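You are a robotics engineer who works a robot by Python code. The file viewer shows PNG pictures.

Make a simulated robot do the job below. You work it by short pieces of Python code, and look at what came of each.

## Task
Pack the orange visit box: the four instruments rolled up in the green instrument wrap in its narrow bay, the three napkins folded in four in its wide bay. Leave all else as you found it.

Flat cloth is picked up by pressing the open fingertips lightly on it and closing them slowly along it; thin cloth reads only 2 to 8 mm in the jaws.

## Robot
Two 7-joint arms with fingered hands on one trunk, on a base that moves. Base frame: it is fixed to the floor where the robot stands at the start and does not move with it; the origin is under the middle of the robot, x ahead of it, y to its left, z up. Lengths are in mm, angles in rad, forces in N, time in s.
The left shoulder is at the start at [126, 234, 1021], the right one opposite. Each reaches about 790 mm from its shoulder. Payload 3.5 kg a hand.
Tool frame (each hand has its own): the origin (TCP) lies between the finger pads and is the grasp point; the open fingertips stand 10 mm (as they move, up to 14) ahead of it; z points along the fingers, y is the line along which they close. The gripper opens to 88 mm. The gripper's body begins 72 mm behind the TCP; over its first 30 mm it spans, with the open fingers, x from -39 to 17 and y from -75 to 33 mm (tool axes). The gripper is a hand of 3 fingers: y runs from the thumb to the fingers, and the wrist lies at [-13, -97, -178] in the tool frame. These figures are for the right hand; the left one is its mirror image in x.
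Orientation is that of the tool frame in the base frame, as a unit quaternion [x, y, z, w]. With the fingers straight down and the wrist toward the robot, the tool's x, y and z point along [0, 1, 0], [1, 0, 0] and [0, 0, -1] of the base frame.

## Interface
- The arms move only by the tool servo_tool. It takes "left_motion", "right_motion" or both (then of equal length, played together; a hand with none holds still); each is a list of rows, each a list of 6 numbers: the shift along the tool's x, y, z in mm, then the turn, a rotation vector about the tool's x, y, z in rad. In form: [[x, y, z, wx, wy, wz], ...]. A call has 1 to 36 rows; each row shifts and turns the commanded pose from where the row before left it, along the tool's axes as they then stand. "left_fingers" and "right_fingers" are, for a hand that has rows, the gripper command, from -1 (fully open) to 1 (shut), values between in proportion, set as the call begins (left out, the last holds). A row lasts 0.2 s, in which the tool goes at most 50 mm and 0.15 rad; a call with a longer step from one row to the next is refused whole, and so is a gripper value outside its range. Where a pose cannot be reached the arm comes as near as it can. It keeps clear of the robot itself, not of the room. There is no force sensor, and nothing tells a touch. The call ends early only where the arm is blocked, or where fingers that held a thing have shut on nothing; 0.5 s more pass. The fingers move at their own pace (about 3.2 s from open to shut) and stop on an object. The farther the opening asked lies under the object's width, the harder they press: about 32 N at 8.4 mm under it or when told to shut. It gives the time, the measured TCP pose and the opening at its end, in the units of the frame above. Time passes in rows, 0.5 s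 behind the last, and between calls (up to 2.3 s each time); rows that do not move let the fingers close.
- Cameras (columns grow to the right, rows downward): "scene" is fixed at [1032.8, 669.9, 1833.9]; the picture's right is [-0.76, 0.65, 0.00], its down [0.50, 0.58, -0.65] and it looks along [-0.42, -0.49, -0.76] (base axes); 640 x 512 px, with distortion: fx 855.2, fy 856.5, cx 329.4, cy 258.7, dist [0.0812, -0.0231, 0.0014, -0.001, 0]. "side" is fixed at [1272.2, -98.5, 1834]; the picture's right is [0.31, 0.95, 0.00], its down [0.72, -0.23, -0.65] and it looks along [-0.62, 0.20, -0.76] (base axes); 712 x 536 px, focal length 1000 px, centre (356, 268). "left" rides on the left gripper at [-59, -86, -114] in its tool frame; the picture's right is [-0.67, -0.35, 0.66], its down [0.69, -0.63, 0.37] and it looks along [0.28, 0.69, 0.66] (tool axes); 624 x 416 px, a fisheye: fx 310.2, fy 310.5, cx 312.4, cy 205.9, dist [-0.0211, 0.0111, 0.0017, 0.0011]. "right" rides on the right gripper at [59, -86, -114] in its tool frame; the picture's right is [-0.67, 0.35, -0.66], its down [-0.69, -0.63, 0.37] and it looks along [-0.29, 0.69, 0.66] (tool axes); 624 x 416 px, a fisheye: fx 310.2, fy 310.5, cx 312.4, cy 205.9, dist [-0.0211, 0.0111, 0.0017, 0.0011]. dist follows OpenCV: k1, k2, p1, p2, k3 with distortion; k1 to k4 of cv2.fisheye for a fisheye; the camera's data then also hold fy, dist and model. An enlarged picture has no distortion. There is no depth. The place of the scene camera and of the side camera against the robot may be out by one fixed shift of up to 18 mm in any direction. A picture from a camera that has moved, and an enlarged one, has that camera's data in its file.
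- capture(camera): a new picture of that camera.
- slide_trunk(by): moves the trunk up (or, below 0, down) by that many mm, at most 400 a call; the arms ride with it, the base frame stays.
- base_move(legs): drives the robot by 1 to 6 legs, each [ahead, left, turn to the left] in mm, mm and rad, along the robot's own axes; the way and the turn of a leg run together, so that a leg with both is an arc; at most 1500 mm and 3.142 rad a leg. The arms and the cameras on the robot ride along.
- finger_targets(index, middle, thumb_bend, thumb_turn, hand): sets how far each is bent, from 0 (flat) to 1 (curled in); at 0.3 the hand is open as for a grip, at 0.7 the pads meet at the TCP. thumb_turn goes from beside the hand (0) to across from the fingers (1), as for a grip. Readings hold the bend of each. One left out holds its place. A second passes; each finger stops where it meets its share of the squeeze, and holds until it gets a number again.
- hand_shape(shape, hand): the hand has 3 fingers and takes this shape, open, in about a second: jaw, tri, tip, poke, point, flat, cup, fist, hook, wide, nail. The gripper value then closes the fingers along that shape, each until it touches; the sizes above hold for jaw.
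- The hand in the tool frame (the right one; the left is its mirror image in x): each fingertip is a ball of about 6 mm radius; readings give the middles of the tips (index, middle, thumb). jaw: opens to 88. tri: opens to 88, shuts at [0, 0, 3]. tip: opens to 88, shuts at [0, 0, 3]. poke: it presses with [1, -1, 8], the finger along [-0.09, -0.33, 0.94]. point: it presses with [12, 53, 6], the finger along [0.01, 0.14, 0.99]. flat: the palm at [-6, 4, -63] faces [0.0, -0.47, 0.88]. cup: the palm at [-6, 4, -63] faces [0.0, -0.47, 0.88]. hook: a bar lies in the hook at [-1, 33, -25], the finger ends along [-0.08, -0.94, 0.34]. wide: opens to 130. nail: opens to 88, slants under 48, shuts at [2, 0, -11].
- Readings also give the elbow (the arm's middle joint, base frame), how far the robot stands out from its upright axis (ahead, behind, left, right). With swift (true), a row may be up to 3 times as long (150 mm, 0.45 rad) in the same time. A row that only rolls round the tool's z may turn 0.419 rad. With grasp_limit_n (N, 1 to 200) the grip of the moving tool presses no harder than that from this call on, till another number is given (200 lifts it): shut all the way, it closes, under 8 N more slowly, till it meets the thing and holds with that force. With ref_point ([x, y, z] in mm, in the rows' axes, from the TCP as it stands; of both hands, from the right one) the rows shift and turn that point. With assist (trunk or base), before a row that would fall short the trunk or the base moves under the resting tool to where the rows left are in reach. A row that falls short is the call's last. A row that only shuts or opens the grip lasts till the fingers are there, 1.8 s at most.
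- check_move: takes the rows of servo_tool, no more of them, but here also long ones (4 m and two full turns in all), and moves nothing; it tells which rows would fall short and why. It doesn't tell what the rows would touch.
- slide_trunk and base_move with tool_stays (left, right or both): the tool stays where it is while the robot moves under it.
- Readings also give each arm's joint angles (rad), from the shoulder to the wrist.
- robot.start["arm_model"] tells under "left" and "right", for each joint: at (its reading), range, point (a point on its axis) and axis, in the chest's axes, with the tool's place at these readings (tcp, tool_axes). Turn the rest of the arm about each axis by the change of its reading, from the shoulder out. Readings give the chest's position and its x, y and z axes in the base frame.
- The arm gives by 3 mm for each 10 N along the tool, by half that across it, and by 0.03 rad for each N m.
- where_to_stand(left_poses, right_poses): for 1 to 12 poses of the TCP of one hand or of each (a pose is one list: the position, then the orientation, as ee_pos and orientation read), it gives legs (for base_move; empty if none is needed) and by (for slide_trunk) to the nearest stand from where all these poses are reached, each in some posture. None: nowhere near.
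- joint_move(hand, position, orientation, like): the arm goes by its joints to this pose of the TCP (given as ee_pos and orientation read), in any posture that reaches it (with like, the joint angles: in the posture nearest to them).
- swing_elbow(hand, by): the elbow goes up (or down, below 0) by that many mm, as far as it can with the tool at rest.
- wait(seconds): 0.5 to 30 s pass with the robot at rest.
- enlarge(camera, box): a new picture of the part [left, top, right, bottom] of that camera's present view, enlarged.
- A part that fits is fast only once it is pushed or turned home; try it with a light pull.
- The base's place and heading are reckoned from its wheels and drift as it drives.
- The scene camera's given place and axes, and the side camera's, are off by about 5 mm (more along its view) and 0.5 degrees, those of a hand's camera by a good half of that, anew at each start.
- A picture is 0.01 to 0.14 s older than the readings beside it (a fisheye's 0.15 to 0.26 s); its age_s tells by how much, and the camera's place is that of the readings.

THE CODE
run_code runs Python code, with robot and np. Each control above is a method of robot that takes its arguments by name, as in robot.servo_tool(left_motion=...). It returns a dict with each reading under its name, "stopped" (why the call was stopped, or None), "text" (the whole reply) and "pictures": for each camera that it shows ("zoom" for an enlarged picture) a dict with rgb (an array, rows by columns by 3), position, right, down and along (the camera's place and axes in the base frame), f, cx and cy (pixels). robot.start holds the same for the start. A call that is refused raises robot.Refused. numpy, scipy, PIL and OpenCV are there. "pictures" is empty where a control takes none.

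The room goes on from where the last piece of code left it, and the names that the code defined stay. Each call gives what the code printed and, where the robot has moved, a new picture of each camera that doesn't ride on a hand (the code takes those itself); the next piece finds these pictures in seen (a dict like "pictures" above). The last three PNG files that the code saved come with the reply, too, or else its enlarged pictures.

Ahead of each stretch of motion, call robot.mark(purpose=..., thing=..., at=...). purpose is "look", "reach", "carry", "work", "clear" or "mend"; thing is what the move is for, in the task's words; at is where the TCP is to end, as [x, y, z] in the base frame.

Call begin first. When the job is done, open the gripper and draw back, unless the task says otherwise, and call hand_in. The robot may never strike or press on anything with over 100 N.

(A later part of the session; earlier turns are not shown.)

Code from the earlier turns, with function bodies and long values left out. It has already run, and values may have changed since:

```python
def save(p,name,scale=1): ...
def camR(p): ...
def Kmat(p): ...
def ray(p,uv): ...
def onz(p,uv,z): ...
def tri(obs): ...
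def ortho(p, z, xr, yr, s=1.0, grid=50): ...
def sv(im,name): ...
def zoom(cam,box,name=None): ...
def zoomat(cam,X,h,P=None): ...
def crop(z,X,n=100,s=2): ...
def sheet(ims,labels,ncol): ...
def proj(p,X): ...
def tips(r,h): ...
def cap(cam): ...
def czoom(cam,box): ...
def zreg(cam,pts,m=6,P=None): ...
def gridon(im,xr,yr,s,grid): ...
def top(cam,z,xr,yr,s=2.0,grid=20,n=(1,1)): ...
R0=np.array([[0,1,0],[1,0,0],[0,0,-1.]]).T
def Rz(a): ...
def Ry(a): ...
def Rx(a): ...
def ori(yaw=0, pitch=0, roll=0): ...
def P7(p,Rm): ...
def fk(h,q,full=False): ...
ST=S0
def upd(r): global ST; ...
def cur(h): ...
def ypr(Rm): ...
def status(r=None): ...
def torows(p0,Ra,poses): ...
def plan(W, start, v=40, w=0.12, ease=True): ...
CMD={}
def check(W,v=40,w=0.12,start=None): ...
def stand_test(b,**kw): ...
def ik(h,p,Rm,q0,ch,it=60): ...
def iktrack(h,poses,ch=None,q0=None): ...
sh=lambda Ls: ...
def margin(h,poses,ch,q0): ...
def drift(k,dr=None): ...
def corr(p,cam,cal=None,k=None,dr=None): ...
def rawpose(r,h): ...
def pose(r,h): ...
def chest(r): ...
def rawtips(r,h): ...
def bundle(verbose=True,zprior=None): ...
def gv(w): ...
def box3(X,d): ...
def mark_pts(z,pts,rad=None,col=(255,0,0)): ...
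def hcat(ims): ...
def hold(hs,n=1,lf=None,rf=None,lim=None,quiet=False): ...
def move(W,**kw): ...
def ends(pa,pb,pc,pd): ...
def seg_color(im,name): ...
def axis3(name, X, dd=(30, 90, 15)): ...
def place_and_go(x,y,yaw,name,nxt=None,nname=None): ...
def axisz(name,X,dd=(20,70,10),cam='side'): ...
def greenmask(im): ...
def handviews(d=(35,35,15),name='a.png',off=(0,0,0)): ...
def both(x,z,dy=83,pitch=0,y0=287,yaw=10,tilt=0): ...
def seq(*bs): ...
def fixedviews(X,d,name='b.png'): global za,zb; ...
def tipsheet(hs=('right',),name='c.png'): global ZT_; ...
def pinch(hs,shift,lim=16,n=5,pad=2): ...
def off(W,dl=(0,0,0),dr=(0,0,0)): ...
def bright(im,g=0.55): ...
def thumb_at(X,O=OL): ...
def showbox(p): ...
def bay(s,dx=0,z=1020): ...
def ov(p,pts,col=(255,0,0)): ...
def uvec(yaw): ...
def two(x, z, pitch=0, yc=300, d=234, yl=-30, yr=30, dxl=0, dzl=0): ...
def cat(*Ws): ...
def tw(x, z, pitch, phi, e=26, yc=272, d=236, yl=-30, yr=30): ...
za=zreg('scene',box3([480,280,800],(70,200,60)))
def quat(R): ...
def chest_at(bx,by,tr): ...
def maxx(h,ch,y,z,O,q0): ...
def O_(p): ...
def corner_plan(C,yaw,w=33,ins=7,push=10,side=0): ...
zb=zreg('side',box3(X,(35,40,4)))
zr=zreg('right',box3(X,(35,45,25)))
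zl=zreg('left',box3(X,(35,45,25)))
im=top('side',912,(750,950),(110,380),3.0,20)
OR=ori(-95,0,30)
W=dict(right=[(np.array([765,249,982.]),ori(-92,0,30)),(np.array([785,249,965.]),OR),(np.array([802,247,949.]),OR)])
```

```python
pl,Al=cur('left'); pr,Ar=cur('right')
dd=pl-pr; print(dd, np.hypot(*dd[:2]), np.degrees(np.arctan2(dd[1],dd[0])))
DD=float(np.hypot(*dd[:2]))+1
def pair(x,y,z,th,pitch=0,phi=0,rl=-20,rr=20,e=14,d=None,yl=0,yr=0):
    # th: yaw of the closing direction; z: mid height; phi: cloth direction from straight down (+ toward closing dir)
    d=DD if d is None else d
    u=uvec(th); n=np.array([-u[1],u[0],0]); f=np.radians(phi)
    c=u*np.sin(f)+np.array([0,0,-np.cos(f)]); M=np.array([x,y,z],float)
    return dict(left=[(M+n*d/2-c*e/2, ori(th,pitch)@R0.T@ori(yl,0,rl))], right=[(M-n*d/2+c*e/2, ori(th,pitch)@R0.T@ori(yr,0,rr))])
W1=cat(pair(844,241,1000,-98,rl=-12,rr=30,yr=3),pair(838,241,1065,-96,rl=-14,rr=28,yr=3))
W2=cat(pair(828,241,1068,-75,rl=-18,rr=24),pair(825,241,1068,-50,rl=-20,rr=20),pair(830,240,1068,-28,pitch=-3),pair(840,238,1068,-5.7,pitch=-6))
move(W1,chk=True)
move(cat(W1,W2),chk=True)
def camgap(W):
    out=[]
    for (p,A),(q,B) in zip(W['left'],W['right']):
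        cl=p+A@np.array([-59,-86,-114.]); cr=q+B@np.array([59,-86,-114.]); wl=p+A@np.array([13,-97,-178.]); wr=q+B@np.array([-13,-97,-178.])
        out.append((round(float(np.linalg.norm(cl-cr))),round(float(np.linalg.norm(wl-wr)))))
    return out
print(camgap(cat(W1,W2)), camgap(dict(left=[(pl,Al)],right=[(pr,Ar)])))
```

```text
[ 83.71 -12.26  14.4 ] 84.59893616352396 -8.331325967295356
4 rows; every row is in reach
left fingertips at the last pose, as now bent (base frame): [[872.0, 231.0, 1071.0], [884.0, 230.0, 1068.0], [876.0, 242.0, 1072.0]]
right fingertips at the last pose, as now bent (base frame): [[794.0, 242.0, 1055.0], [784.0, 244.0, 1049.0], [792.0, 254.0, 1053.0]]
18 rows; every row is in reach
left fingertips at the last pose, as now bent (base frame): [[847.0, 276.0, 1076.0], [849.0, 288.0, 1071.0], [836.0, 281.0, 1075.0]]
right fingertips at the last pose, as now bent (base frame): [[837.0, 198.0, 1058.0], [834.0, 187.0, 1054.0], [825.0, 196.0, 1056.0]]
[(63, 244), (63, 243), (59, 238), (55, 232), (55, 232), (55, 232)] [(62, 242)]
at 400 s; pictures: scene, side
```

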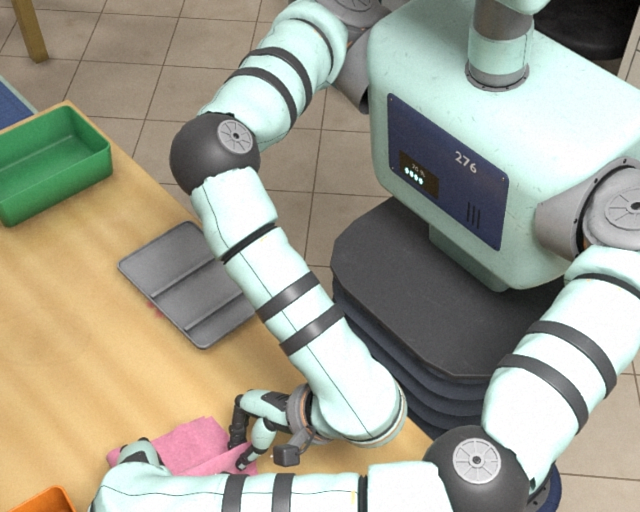

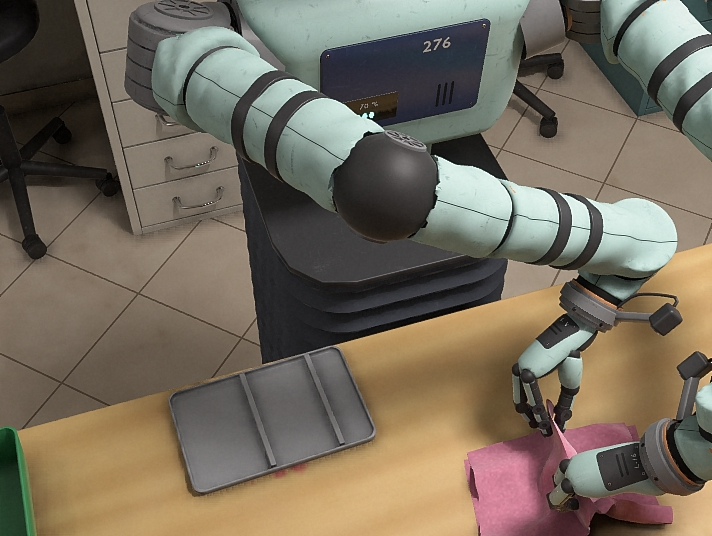

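```python
W2=cat(pair(828,241,1068,-75,rl=-14,rr=28,yr=2),pair(825,241,1068,-50,rl=-14,rr=28,yr=1),pair(830,240,1068,-28,pitch=-3,rl=-14,rr=28),pair(840,238,1068,-5.7,pitch=-6,rl=-14,rr=28))
move(cat(W1,W2),chk=True)
robot.mark(purpose="work", thing="pink napkin (second fold)", at=[838,241,1065])
move(W1,v=25,usecmd=True)
handviews((90,90,90),off=(0,0,-60))
fixedviews((840,240,1000),(90,90,80))
```

```text
17 rows; every row is in reach
left fingertips at the last pose, as now bent (base frame): [[847.0, 276.0, 1075.0], [849.0, 289.0, 1072.0], [836.0, 281.0, 1075.0]]
right fingertips at the last pose, as now bent (base frame): [[837.0, 198.0, 1058.0], [834.0, 188.0, 1052.0], [825.0, 197.0, 1056.0]]
left 6 rows -> [881.2, 235.9, 1070.3] [-96.4, -0.1, -13.7] err [0.6, -0.7, -1.7] w 5.4 bend [0.7, 0.7, 0.68, 1.0] elb [711.0, 496.0, 1193.0]
right 6 rows -> [795.9, 245.6, 1058.1] [-93.2, -0.1, 28.1] err [0.4, 0.1, 0.1] w 0.0 bend [0.69, 0.71, 0.7, 1.0] elb [672.0, 82.0, 1318.0]
["left joints allow a turn about the tool's z of: [0.349, -2.793]", "right joints allow a turn about the tool's z of: [3.316, -2.094]"]
at 403 s; pictures: scene, side, a.png, b.png
```

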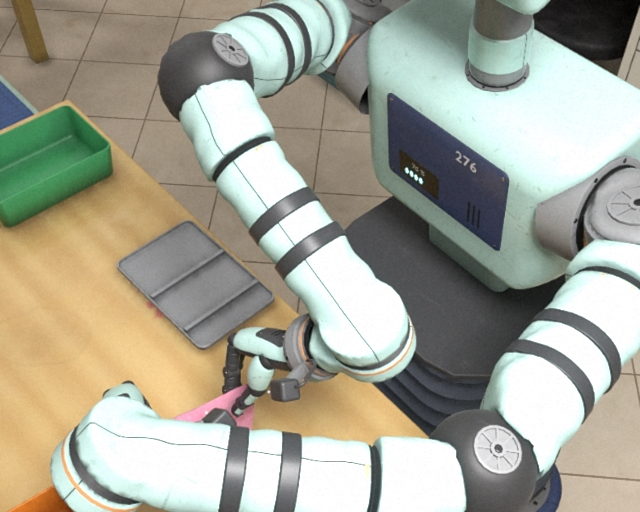

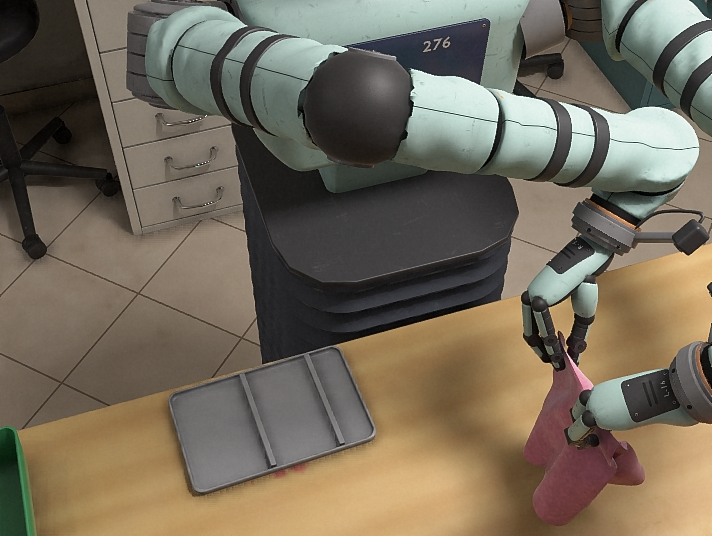

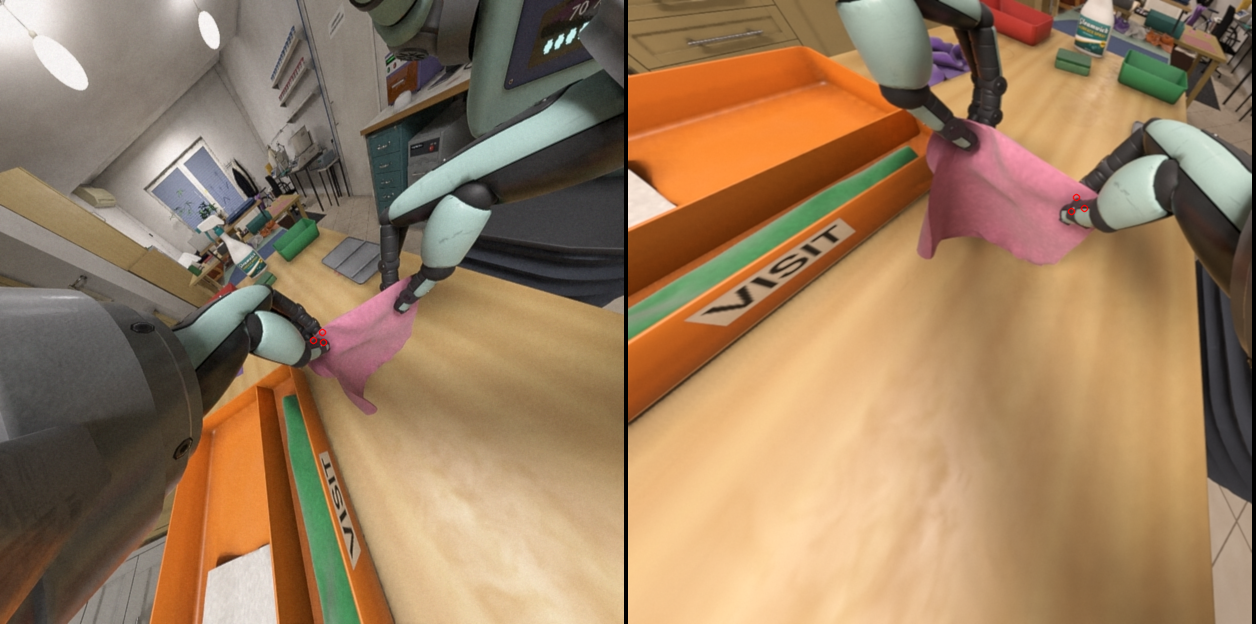

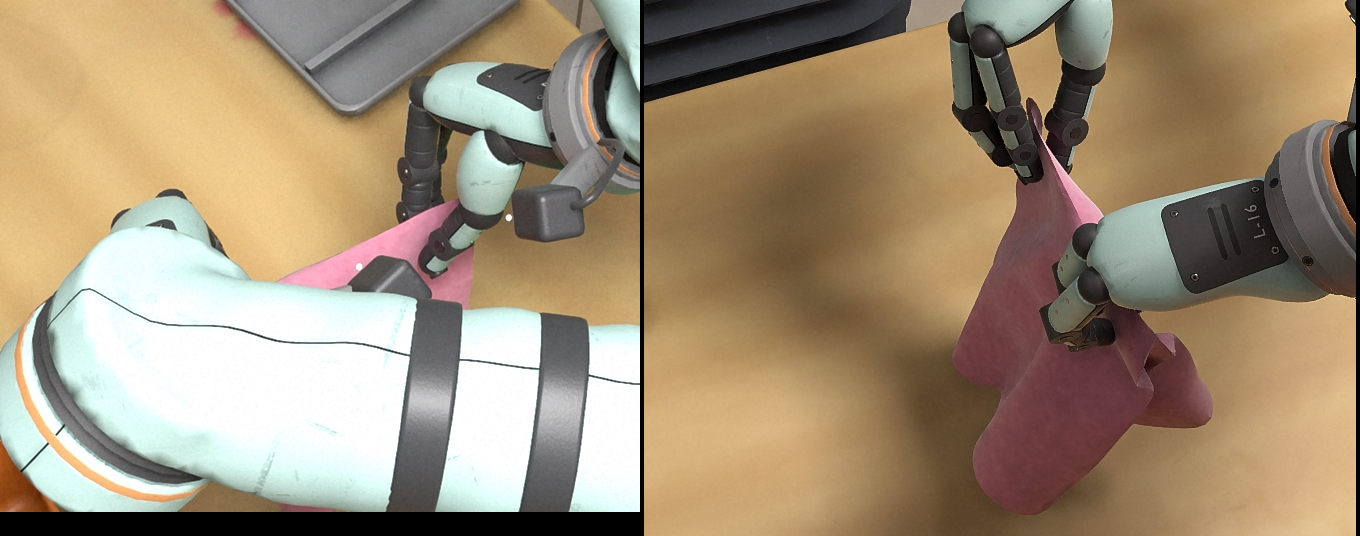

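```python
robot.mark(purpose="carry", thing="pink napkin", at=[840,238,1068])
move(W2,v=25,usecmd=True)
fixedviews((840,240,1000),(90,90,80))
zl=zreg('left',box3((840,238,1000),(30,70,60))); zr=zreg('right',box3((840,238,1000),(30,70,60))); sv(hcat([zl['rgb'],zr['rgb']]),'a.png')
```

```text
left 15 rows -> [844.4, 279.6, 1074.6] [-5.9, -6.0, -14.2] err [0.1, -0.9, -0.4] w 5.4 bend [0.7, 0.7, 0.68, 1.0] elb [649.0, 624.0, 1242.9]
right 15 rows -> [835.7, 194.6, 1061.0] [-5.6, -6.3, 28.0] err [-0.0, -0.8, 0.0] w 0.0 bend [0.69, 0.71, 0.7, 1.0] elb [670.0, -152.0, 1309.0]
["left joints allow a turn about the tool's z of: [2.443, -1.745]", "right joints allow a turn about the tool's z of: [5.061, -4.014]"]
at 407 s; pictures: scene, side, b.png, a.png
```

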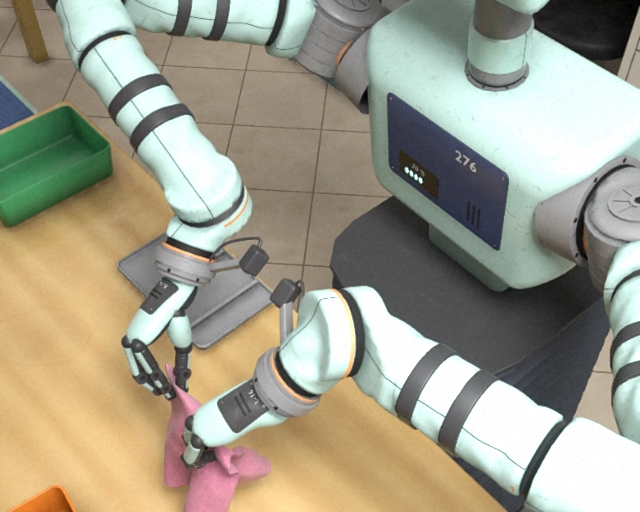

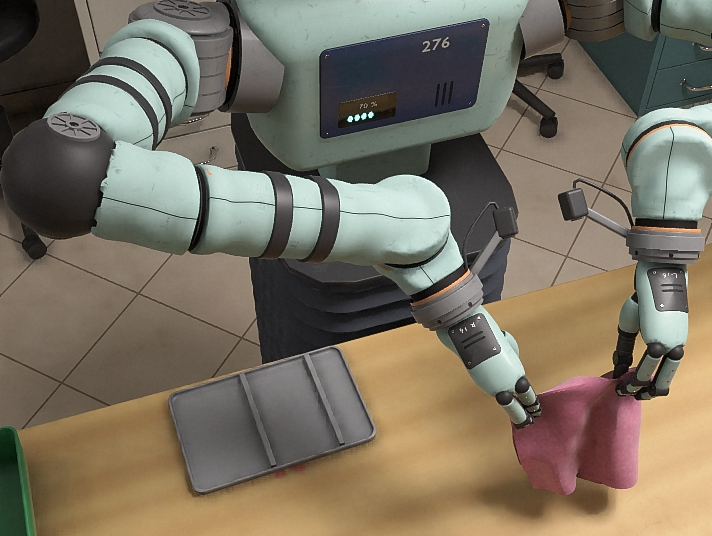

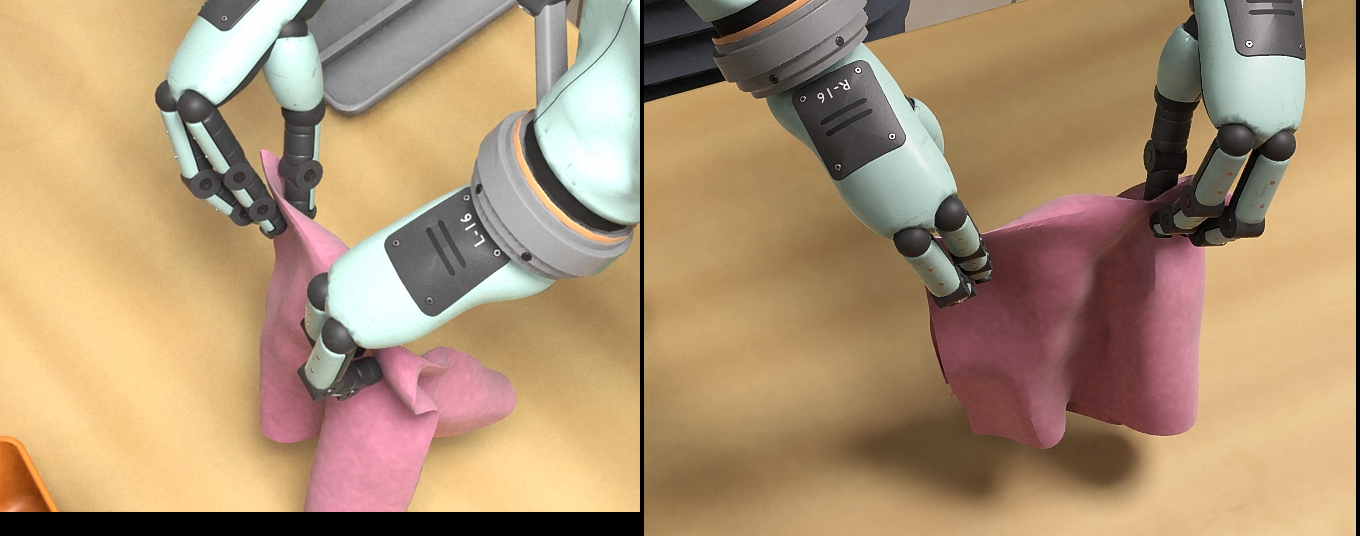

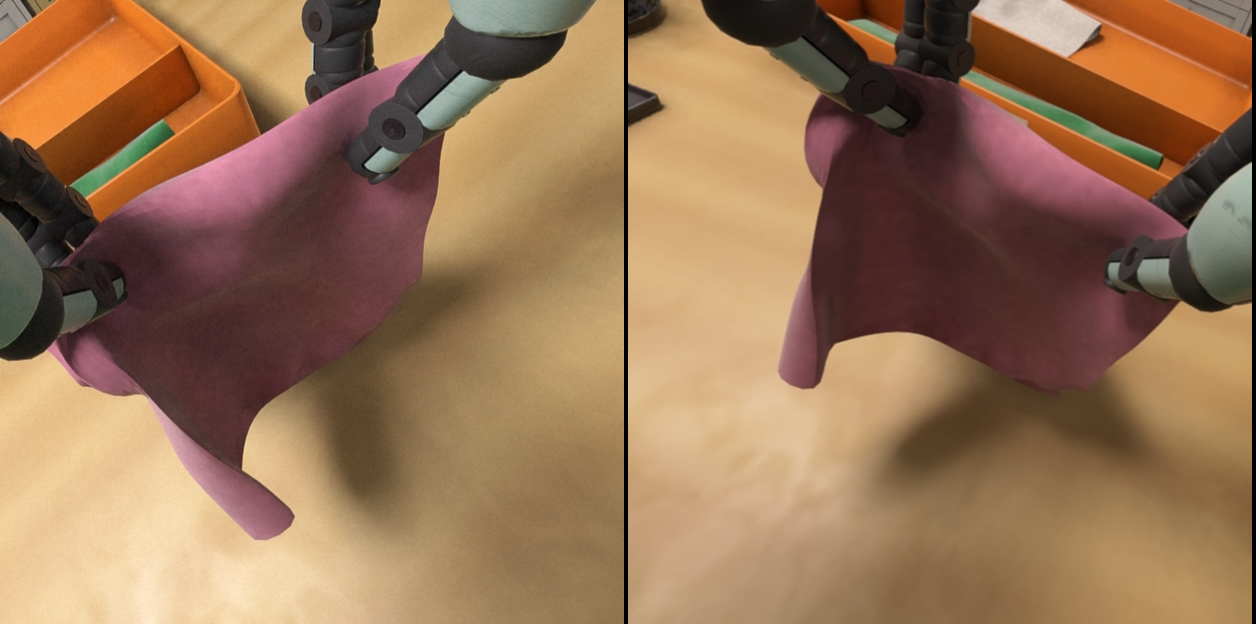

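```python
print(ST['trunk travel left (down, up)'], chest(ST)[0], chest_at(352.4,206.6,0)[0])
def yc(x): return 232+(1205-x)*0.04
Wc=cat(pair(880,242,1045,-5.7,pitch=-12,rl=-14,rr=28),
       pair(950,yc(950),1012,-5.7,pitch=-13,phi=-10,rl=-14,rr=27),
       pair(1020,yc(1020),1004,-5.7,pitch=-14,phi=-35,rl=-15,rr=26),
       pair(1080,yc(1080),998,-5.7,pitch=-17,phi=-55,rl=-16,rr=25),
       pair(1135,yc(1135),975,-5.7,pitch=-20,phi=-65,rl=-17,rr=24),
       pair(1180,yc(1180),953,-5.7,pitch=-22,phi=-70,rl=-18,rr=23),
       pair(1200,yc(1200),940,-5.7,pitch=-23,phi=-75,rl=-18,rr=23))
for h in('left','right'):
    q=np.array(ST[h+'_joint angles']); print(q.round(2))
    for tr in (100,50,0):
        q=iktrack(h,[cur(h)],chest_at(352.4,206.6,tr),q)
    iktrack(h,Wc[h],chest_at(352.4,206.6,0),q)
    p,A=Wc[h][-1]; s=1 if h=='right' else -1
    print('wrist',(p+A@np.array([-13*s,-97,-178.])).round(0),'cam',(p+A@np.array([59*s,-86,-114.])).round(0))
print(camgap(Wc))
```

```text
[-260.0, 195.0] [ 360.8  202.3 1183.8] [ 419.6  206.6 1019.7]
[ 1.58  1.1  -1.25  2.15  1.39 -1.36  1.92]
left [844.0, 280.0, 1075.0] [-5.9, -6.0, -14.2] [1.74, 1.15, -1.19, 2.15, 1.57, -1.44, 1.91] err 0.0 elb [662.0, 624.0, 1216.0]
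left [844.0, 280.0, 1075.0] [-5.9, -6.0, -14.2] [1.96, 1.21, -1.15, 2.16, 1.78, -1.53, 1.92] err 0.0 elb [672.0, 624.0, 1192.0]
left [844.0, 280.0, 1075.0] [-5.9, -6.0, -14.2] [2.18, 1.25, -1.11, 2.11, 1.99, -1.65, 1.92] err 0.0 elb [682.0, 620.0, 1161.0]
left [884.0, 285.0, 1052.0] [-5.7, -12.0, -14.0] [2.05, 1.24, -1.1, 2.12, 1.75, -1.55, 1.87] err 0.0 elb [692.0, 625.0, 1136.0]
left [955.0, 285.0, 1019.0] [-5.7, -13.0, -14.0] [1.91, 1.14, -1.1, 1.92, 1.56, -1.43, 1.69] err 0.0 elb [717.0, 610.0, 1100.0]
left [1028.0, 282.0, 1010.0] [-5.7, -14.0, -15.0] [1.85, 1.0, -1.07, 1.62, 1.48, -1.31, 1.46] err 0.0 elb [741.0, 581.0, 1076.0]
left [1090.0, 279.0, 1002.0] [-5.7, -17.0, -16.0] [1.81, 0.86, -1.02, 1.34, 1.4, -1.17, 1.25] err 0.0 elb [759.0, 549.0, 1057.0]
left [1146.0, 277.0, 978.0] [-5.7, -20.0, -17.0] [1.78, 0.71, -0.99, 1.04, 1.33, -0.98, 1.01] err 0.0 elb [773.0, 511.0, 1036.0]
left [1191.0, 275.0, 955.0] [-5.7, -22.0, -18.0] [1.8, 0.53, -0.92, 0.64, 1.38, -0.8, 0.66] err 0.0 elb [781.0, 457.0, 1027.0]
left [1211.0, 274.0, 942.0] [-5.7, -23.0, -18.0] [1.89, 0.35, -0.83, 0.21, 1.53, -0.69, 0.25] err 1.8 elb [779.0, 398.0, 1041.0]
wrist [1065.  356. 1056.] cam [1081.  266. 1025.]
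[ 1.93  0.94 -1.71  2.17 -2.69  1.16 -1.17]
right [836.0, 195.0, 1061.0] [-5.6, -6.3, 28.0] [2.14, 1.02, -1.71, 2.2, -2.49, 1.14, -1.24] err 0.0 elb [665.0, -157.0, 1292.0]
right [836.0, 195.0, 1061.0] [-5.6, -6.3, 28.0] [2.3, 1.1, -1.58, 2.22, -2.32, 1.24, -1.39] err 0.0 elb [669.0, -168.0, 1251.0]
right [836.0, 195.0, 1061.0] [-5.6, -6.3, 28.0] [2.38, 1.15, -1.39, 2.19, -2.2, 1.43, -1.58] err 0.0 elb [684.0, -174.0, 1197.0]
right [876.0, 199.0, 1038.0] [-5.7, -12.0, 28.0] [2.37, 1.11, -1.52, 2.16, -2.37, 1.32, -1.49] err 0.0 elb [694.0, -165.0, 1193.0]
right [945.0, 200.0, 1005.0] [-5.7, -13.0, 27.0] [2.32, 1.03, -1.66, 1.97, -2.41, 1.13, -1.48] err 0.0 elb [714.0, -147.0, 1178.0]
right [1012.0, 197.0, 998.0] [-5.7, -14.0, 26.0] [2.28, 0.94, -1.71, 1.7, -2.32, 0.97, -1.59] err 0.0 elb [730.0, -125.0, 1167.0]
right [1070.0, 195.0, 994.0] [-5.7, -17.0, 25.0] [2.25, 0.83, -1.75, 1.46, -2.26, 0.84, -1.67] err 0.0 elb [745.0, -99.0, 1155.0]
right [1124.0, 193.0, 972.0] [-5.7, -20.0, 24.0] [2.18, 0.71, -1.79, 1.19, -2.21, 0.69, -1.72] err 0.0 elb [762.0, -68.0, 1129.0]
right [1169.0, 191.0, 951.0] [-5.7, -22.0, 23.0] [2.1, 0.56, -1.8, 0.88, -2.07, 0.57, -1.89] err 0.0 elb [774.0, -32.0, 1095.0]
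right [1189.0, 190.0, 938.0] [-5.7, -23.0, 23.0] [2.04, 0.47, -1.77, 0.69, -1.95, 0.52, -2.04] err 0.0 elb [778.0, -10.0, 1072.0]
wrist [1030.  124. 1046.] cam [1061.  213. 1022.]
[(58, 239), (56, 236), (56, 235), (57, 235), (57, 235), (57, 235), (57, 235)]
at 407 s; pictures: none, as the robot has not moved
```

```python
robot.mark(purpose="carry", thing="pink napkin", at=[840,238,1068])
r=robot.slide_trunk(by=-150,tool_stays='both'); upd(r); CMD.clear(); status()
Wc=cat(pair(880,242,1048,-5.7,pitch=-12,rl=-14,rr=28),
       pair(950,yc(950),1014,-5.7,pitch=-13,phi=-10,rl=-14,rr=27),
       pair(1020,yc(1020),1004,-5.7,pitch=-14,phi=-35,rl=-15,rr=26),
       pair(1080,yc(1080),998,-5.7,pitch=-17,phi=-55,rl=-16,rr=25),
       pair(1135,yc(1135),975,-5.7,pitch=-21,phi=-65,rl=-18,rr=24),
       pair(1180,yc(1180),953,-5.7,pitch=-25,phi=-70,rl=-19,rr=23),
       pair(1200,yc(1200),942,-5.7,pitch=-26,phi=-75,rl=-20,rr=22))
move(Wc,chk=True)
```

```text
left [843.8, 279.7, 1074.6] [-6.0, -6.1, -14.1] w 5.4 bend [0.7, 0.7, 0.68, 1.0] elb [679.0, 621.0, 1161.0]
right [835.2, 194.7, 1062.2] [-5.8, -6.4, 28.1] w 0.0 bend [0.69, 0.71, 0.7, 1.0] elb [673.0, -173.0, 1215.0]
t 409.9 stopped None base [352.4, 206.6, -0.002] chest [418.3, 203.6, 1022.3]
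11 rows; every row is in reach
left fingertips at the last pose, as now bent (base frame): [[1214.0, 272.0, 945.0], [1217.0, 284.0, 941.0], [1203.0, 277.0, 940.0]]
right fingertips at the last pose, as now bent (base frame): [[1191.0, 194.0, 935.0], [1190.0, 185.0, 930.0], [1179.0, 194.0, 929.0]]
at 410 s; pictures: scene, side
```

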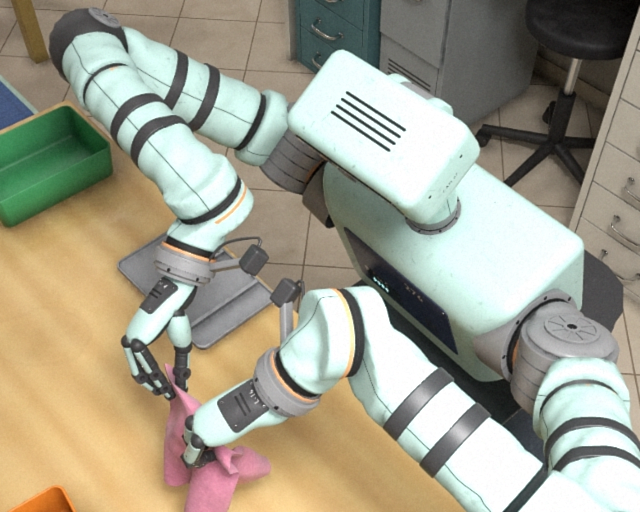

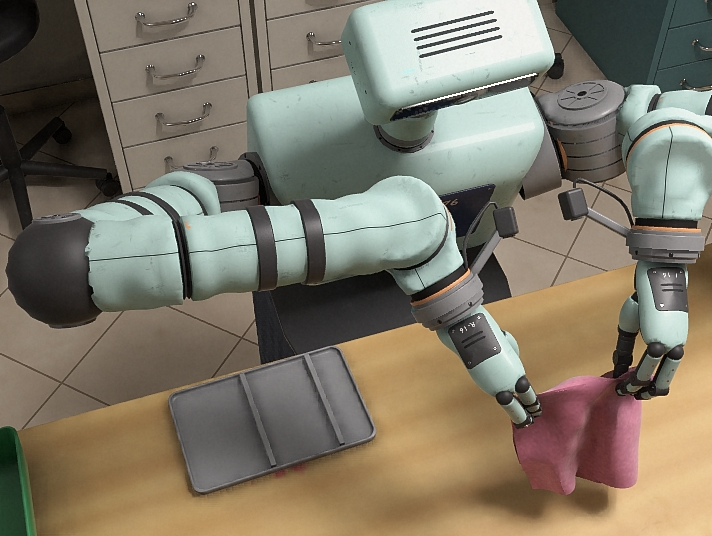

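```python
Wa=cat(pair(880,242,1058,-5.7,pitch=-11,rl=-14,rr=28),
       pair(950,yc(950),1040,-5.7,pitch=-13,phi=-3,rl=-14,rr=27),
       pair(1020,yc(1020),1015,-5.7,pitch=-14,phi=-25,rl=-15,rr=26),
       pair(1080,yc(1080),1000,-5.7,pitch=-17,phi=-52,rl=-16,rr=25),
       pair(1130,yc(1130),980,-5.7,pitch=-21,phi=-65,rl=-18,rr=24))
move(Wa,chk=True)
robot.mark(purpose="carry", thing="pink napkin", at=[1200,232,940])
move(Wa,v=25)
X=(1075,240,975)
zl=zreg('left',box3(X,(65,75,15))); zr=zreg('right',box3(X,(65,75,15))); 
sv(hcat([cap('left')['rgb'],cap('right')['rgb']]),'a.png')
```

```text
9 rows; every row is in reach
left fingertips at the last pose, as now bent (base frame): [[1144.0, 275.0, 983.0], [1146.0, 287.0, 979.0], [1133.0, 279.0, 980.0]]
right fingertips at the last pose, as now bent (base frame): [[1121.0, 197.0, 972.0], [1120.0, 188.0, 967.0], [1109.0, 197.0, 967.0]]
left 14 rows -> [1141.2, 278.3, 981.5] [-5.4, -20.7, -17.8] err [0.6, 1.3, -1.5] w 5.4 bend [0.7, 0.7, 0.68, 1.0] elb [766.0, 529.0, 1042.0]
right 14 rows -> [1119.7, 193.6, 974.1] [-5.4, -20.3, 23.9] err [0.3, 0.5, -2.9] w 0.0 bend [0.68, 0.71, 0.7, 1.0] elb [764.0, -87.0, 1112.0]
["left joints allow a turn about the tool's z of: [0.873, -1.222]", "right joints allow a turn about the tool's z of: [1.222, -0.524]"]
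at 415 s; pictures: scene, side, a.png
```

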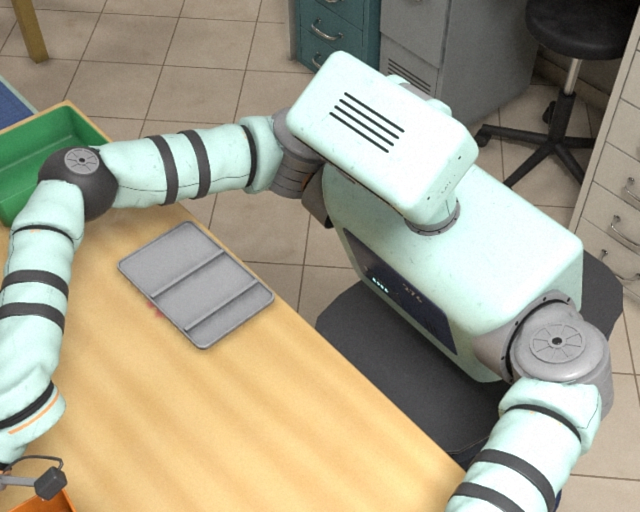

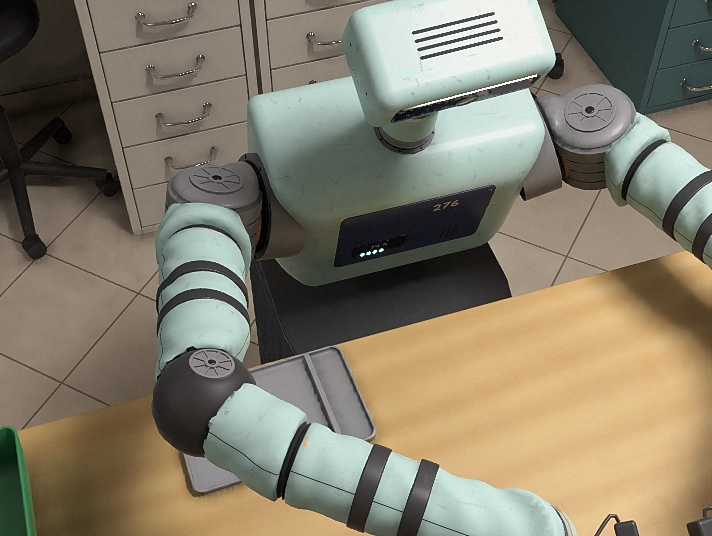

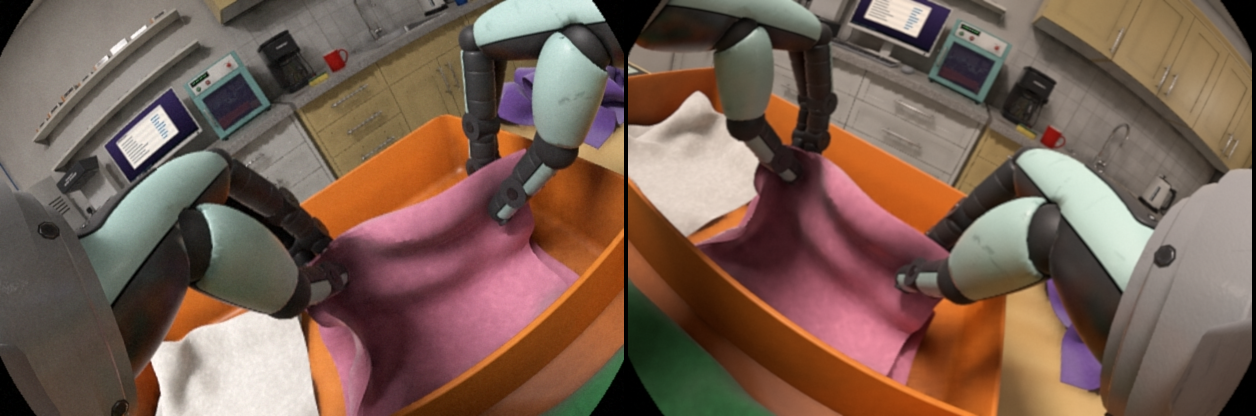

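```python
Wb=cat(pair(1175,yc(1175),960,-5.7,pitch=-25,phi=-60,rl=-19,rr=23),
       pair(1200,yc(1200),942,-5.7,pitch=-26,phi=-70,rl=-20,rr=22))
move(Wb,v=20,usecmd=True)
sv(hcat([cap('left')['rgb'],cap('right')['rgb']]),'a.png')
X=(1140,240,925)
zl=zreg('left',box3(X,(70,80,10))); zr=zreg('right',box3(X,(70,80,10))); sv(hcat([zl['rgb'],zr['rgb']]),'b.png')
```

```text
left 6 rows -> [1214.5, 275.3, 942.8] [-5.3, -25.8, -20.1] err [3.7, 1.2, -1.6] w 5.4 bend [0.7, 0.7, 0.68, 1.0] elb [780.0, 447.0, 1023.0]
right 6 rows -> [1190.2, 191.2, 935.8] [-5.5, -25.7, 21.9] err [1.0, 1.0, -3.8] w 0.0 bend [0.68, 0.71, 0.7, 1.0] elb [778.0, -31.0, 1064.0]
["left joints allow a turn about the tool's z of: [0.0, 0.0]", "right joints allow a turn about the tool's z of: [0.524, -0.349]"]
at 417 s; pictures: scene, side, a.png, b.png
```

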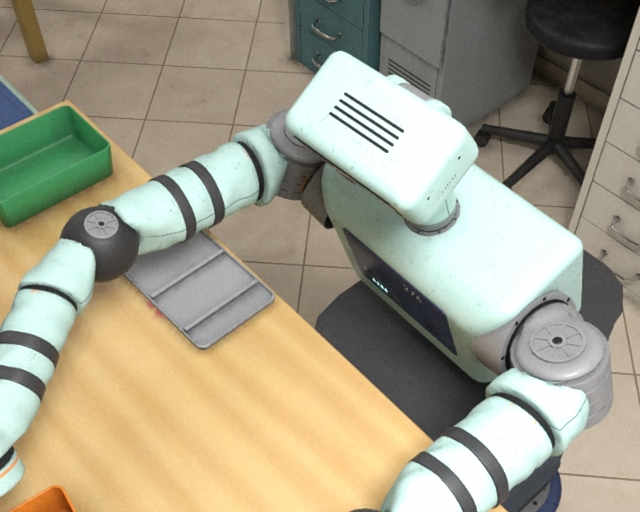

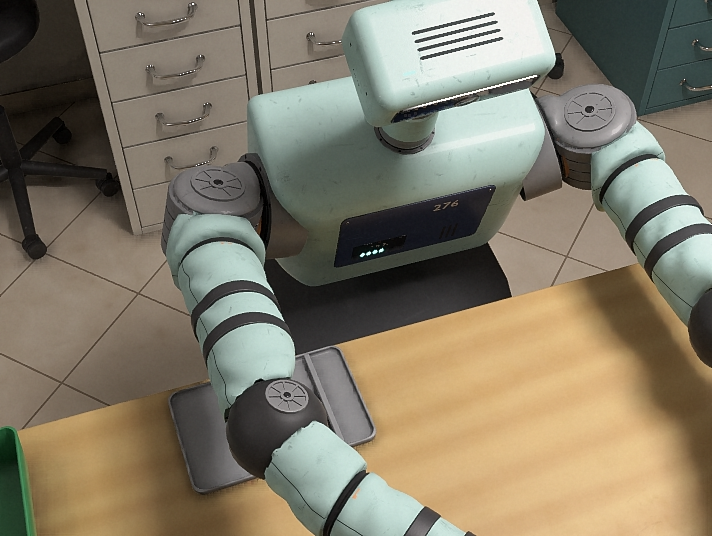

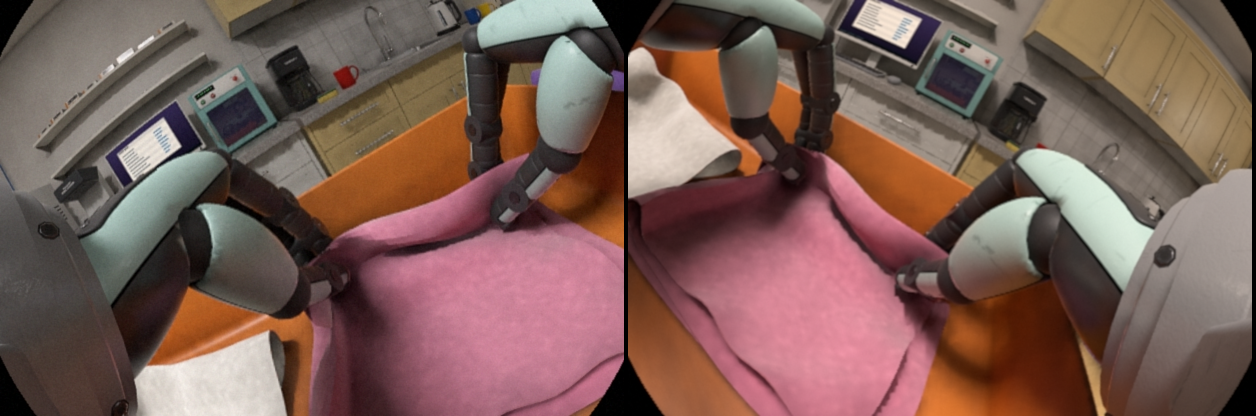

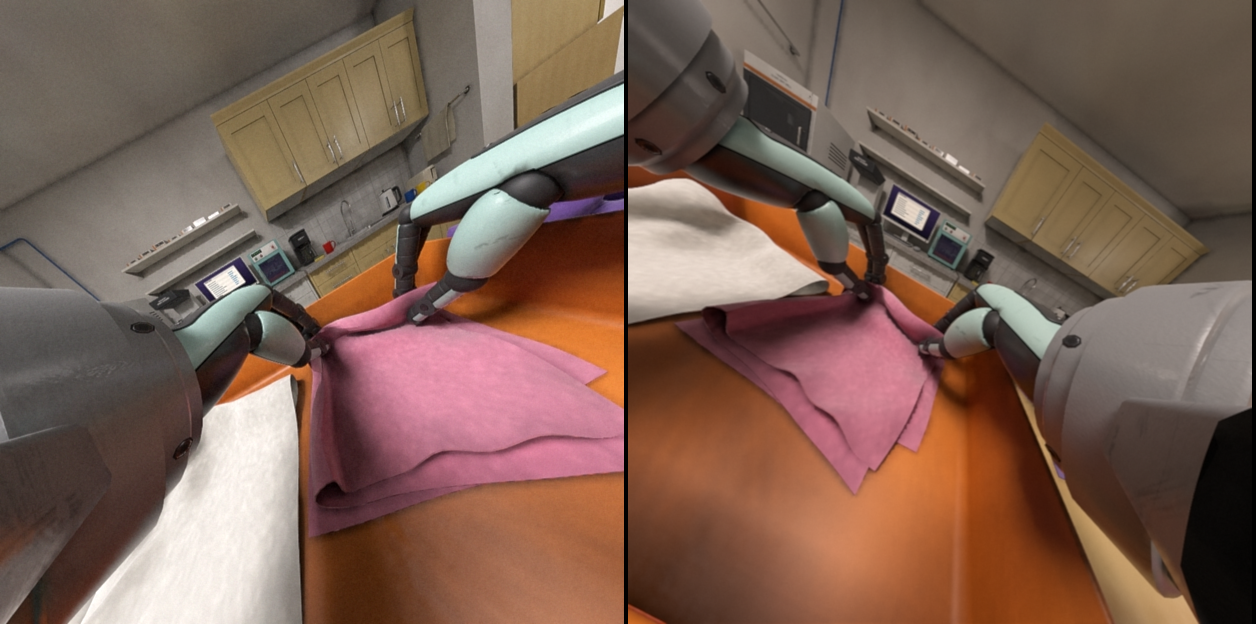

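```python
a=top('left',918,(1050,1250),(140,340),3.0,20,(3,3)); b=top('right',918,(1050,1250),(140,340),3.0,20,(3,3))
sv(hcat([a,b]),'t.png')
```

```text
at 417 s; pictures: t.png
```

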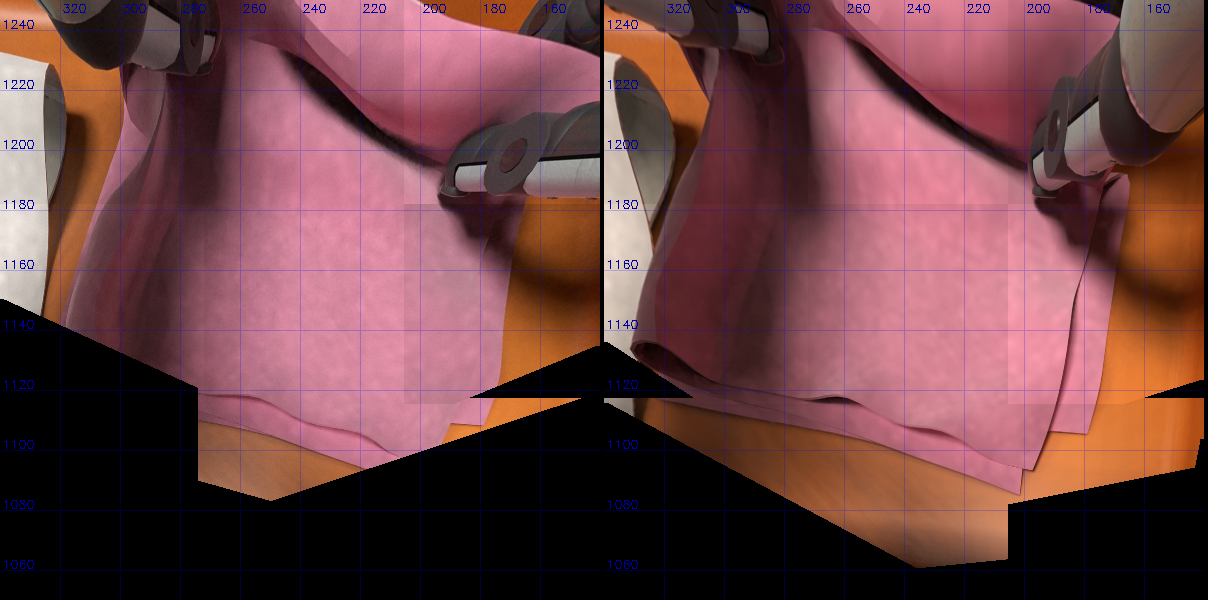

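```python
robot.mark(purpose="clear", thing="pink napkin", at=[1200,232,940])
pl,Al=CMD['left']; pr,Ar=CMD['right']
move(dict(left=[(pl+[-3,0,-6],Al)],right=[(pr+[6,0,-1],Ar)]),usecmd=True,v=10)
hold(['left','right'],1,lf=gv(28),rf=gv(28),lim=20)
sv(hcat([cap('left')['rgb'],cap('right')['rgb']]),'a.png')
```

```text
left 1 rows -> [1207.9, 276.9, 937.0] [-5.3, -25.8, -20.1] err [0.1, 2.8, -1.4] w 5.4 bend [0.7, 0.7, 0.68, 1.0] elb [779.0, 464.0, 1017.0]
right 1 rows -> [1195.5, 190.7, 934.9] [-5.4, -25.5, 21.9] err [0.3, 0.5, -3.7] w 0.0 bend [0.68, 0.71, 0.7, 1.0] elb [778.9, -23.0, 1061.0]
["left joints allow a turn about the tool's z of: [0.0, -0.698]", "right joints allow a turn about the tool's z of: [0.524, -0.175]"]
left grip [1208.1, 276.2, 936.9] w 28.9 bend [0.58, 0.57, 0.57, 1.0] tips [[-5.2, 19.9, 3.2], [8.9, 19.7, 3.4], [0.5, -21.0, 1.9]] t 420.0 None
right grip [1195.7, 190.6, 935.0] w 27.9 bend [0.58, 0.57, 0.57, 1.0] tips [[4.7, 20.3, 3.7], [-9.2, 19.8, 3.5], [0.0, -20.9, 3.1]] t 420.0 None
at 420 s; pictures: scene, side, a.png
```

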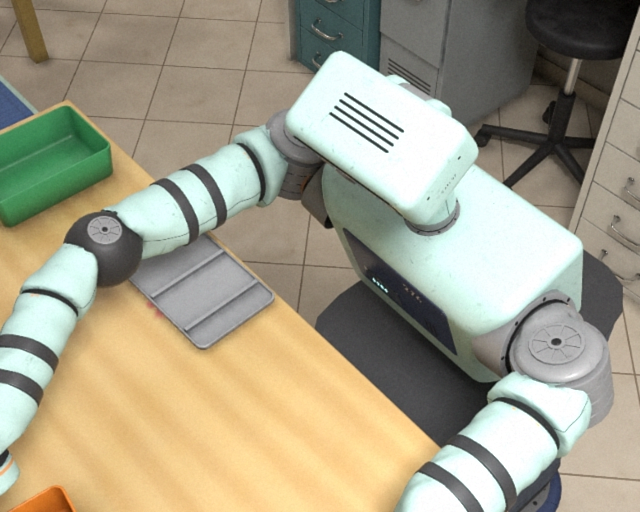

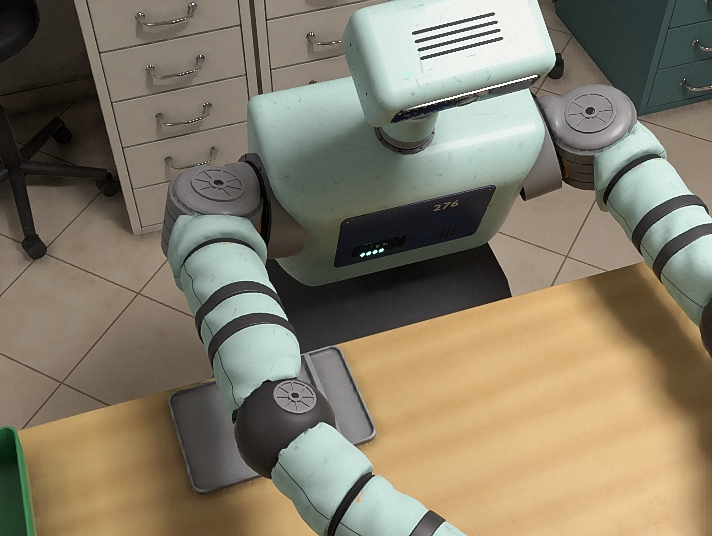

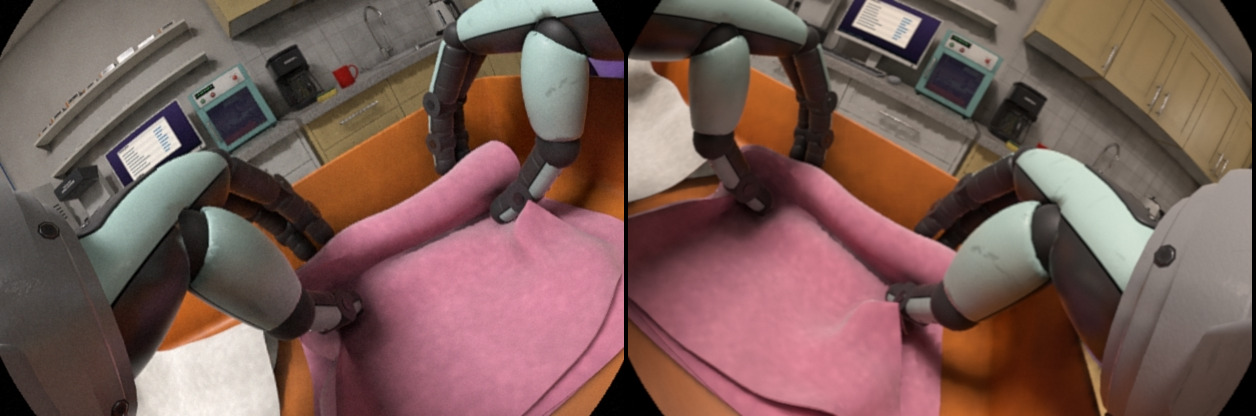

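```python
pl,Al=CMD['left']; pr,Ar=CMD['right']
move(dict(left=[(pl+[2,0,6],Al),(pl+[4,0,13],Al)],right=[(pr+[4,0,6],Ar),(pr+[10,0,13],Ar)]),usecmd=True,v=10)
sv(hcat([cap('left')['rgb'],cap('right')['rgb']]),'a.png')
print(np.round(tips(ST,'left')),np.round(tips(ST,'right')))
```

```text
left 2 rows -> [1212.6, 276.1, 949.4] [-5.3, -25.8, -20.1] err [0.8, 2.0, -2.0] w 28.9 bend [0.58, 0.57, 0.57, 1.0] elb [780.0, 453.0, 1025.0]
right 2 rows -> [1205.7, 190.1, 947.4] [-5.5, -25.7, 21.9] err [0.5, -0.1, -4.2] w 28.6 bend [0.58, 0.57, 0.57, 1.0] elb [778.0, -7.0, 1060.0]
["left joints allow a turn about the tool's z of: [0.0, -0.698]", "right joints allow a turn about the tool's z of: [0.349, -0.175]"]
[[1230.  268.  957.]
 [1234.  281.  952.]
 [1195.  278.  939.]] [[1225.  194.  955.]
 [1226.  181.  950.]
 [1188.  193.  936.]]
at 422 s; pictures: scene, side, a.png
```

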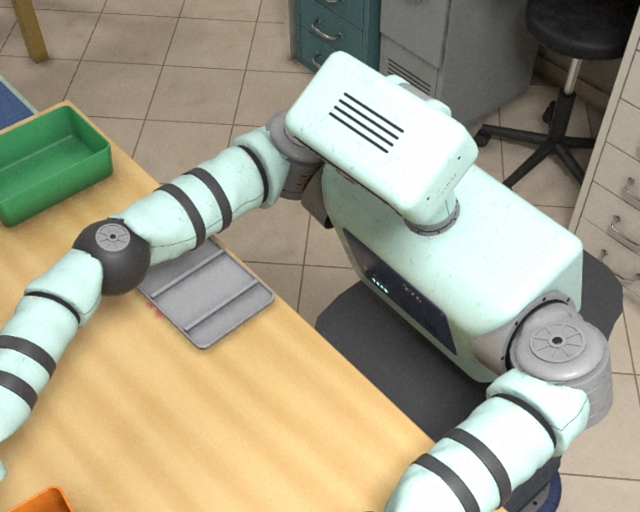

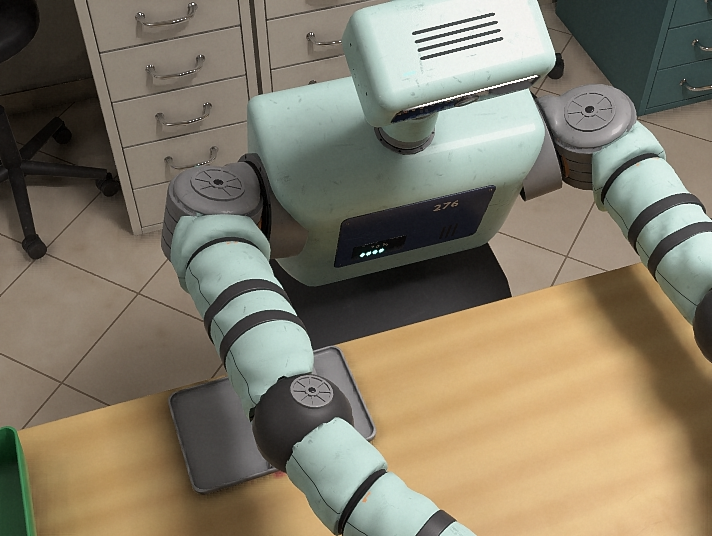

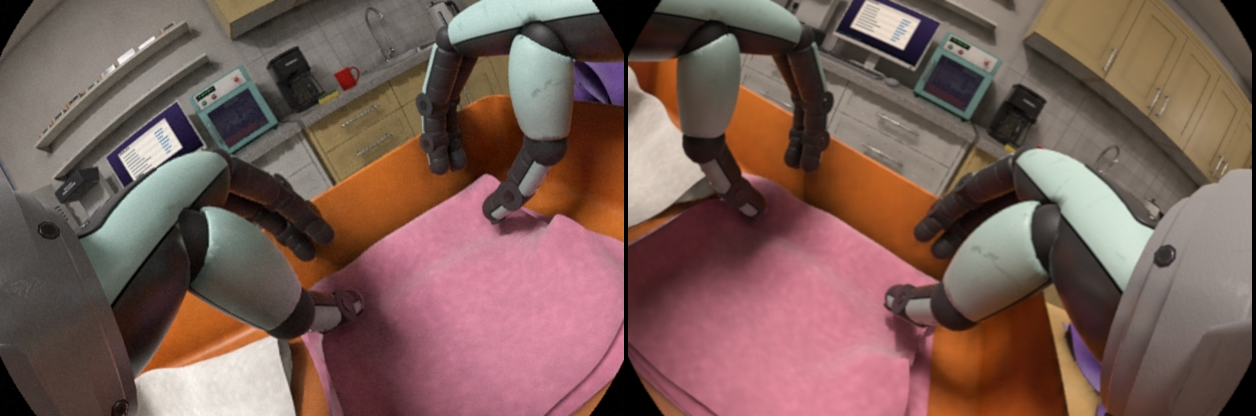

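```python
W=dict(left=[(np.array([1190,278,985.]),ori(-6,-24,-16)),(np.array([1130,285,1035.]),ori(-10,-15,-8)),(np.array([1070,290,1060.]),ori(-15,-6,0))],
       right=[(np.array([1185,186,985.]),ori(-5,-24,18)),(np.array([1125,150,1035.]),ori(-2,-15,8)),(np.array([1060,100,1060.]),ori(0,-6,0))])
print(camgap(W)); move(W,chk=True)
robot.mark(purpose="clear", thing="pink napkin", at=[1070,290,1060])
move(W,usecmd=True)
sv(hcat([cap('left')['rgb'],cap('right')['rgb']]),'a.png')
a=top('left',918,(1040,1270),(130,340),3.0,20,(3,3)); b=top('right',918,(1040,1270),(130,340),3.0,20,(3,3))
sv(hcat([a,b]),'t.png')
```

```text
[(48, 224), (66, 229), (99, 246)]
7 rows; every row is in reach
left fingertips at the last pose, as now bent (base frame): [[1084.0, 281.0, 1060.0], [1088.0, 295.0, 1060.0], [1046.0, 297.0, 1057.0]]
right fingertips at the last pose, as now bent (base frame): [[1076.0, 107.0, 1060.0], [1076.0, 93.0, 1059.0], [1035.0, 102.0, 1056.0]]
left 7 rows -> [1070.9, 292.1, 1058.9] [-14.9, -5.7, 0.3] err [0.9, 2.1, -1.1] w 28.9 bend [0.57, 0.57, 0.57, 1.0] elb [758.0, 512.0, 1117.0]
right 7 rows -> [1058.8, 99.4, 1056.8] [0.4, -5.7, -0.0] err [-1.2, -0.6, -3.2] w 28.6 bend [0.57, 0.57, 0.57, 1.0] elb [722.0, -104.0, 1195.0]
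["left joints allow a turn about the tool's z of: [0.873, -1.222]", "right joints allow a turn about the tool's z of: [1.047, -0.349]"]
at 424 s; pictures: scene, side, a.png, t.png
```

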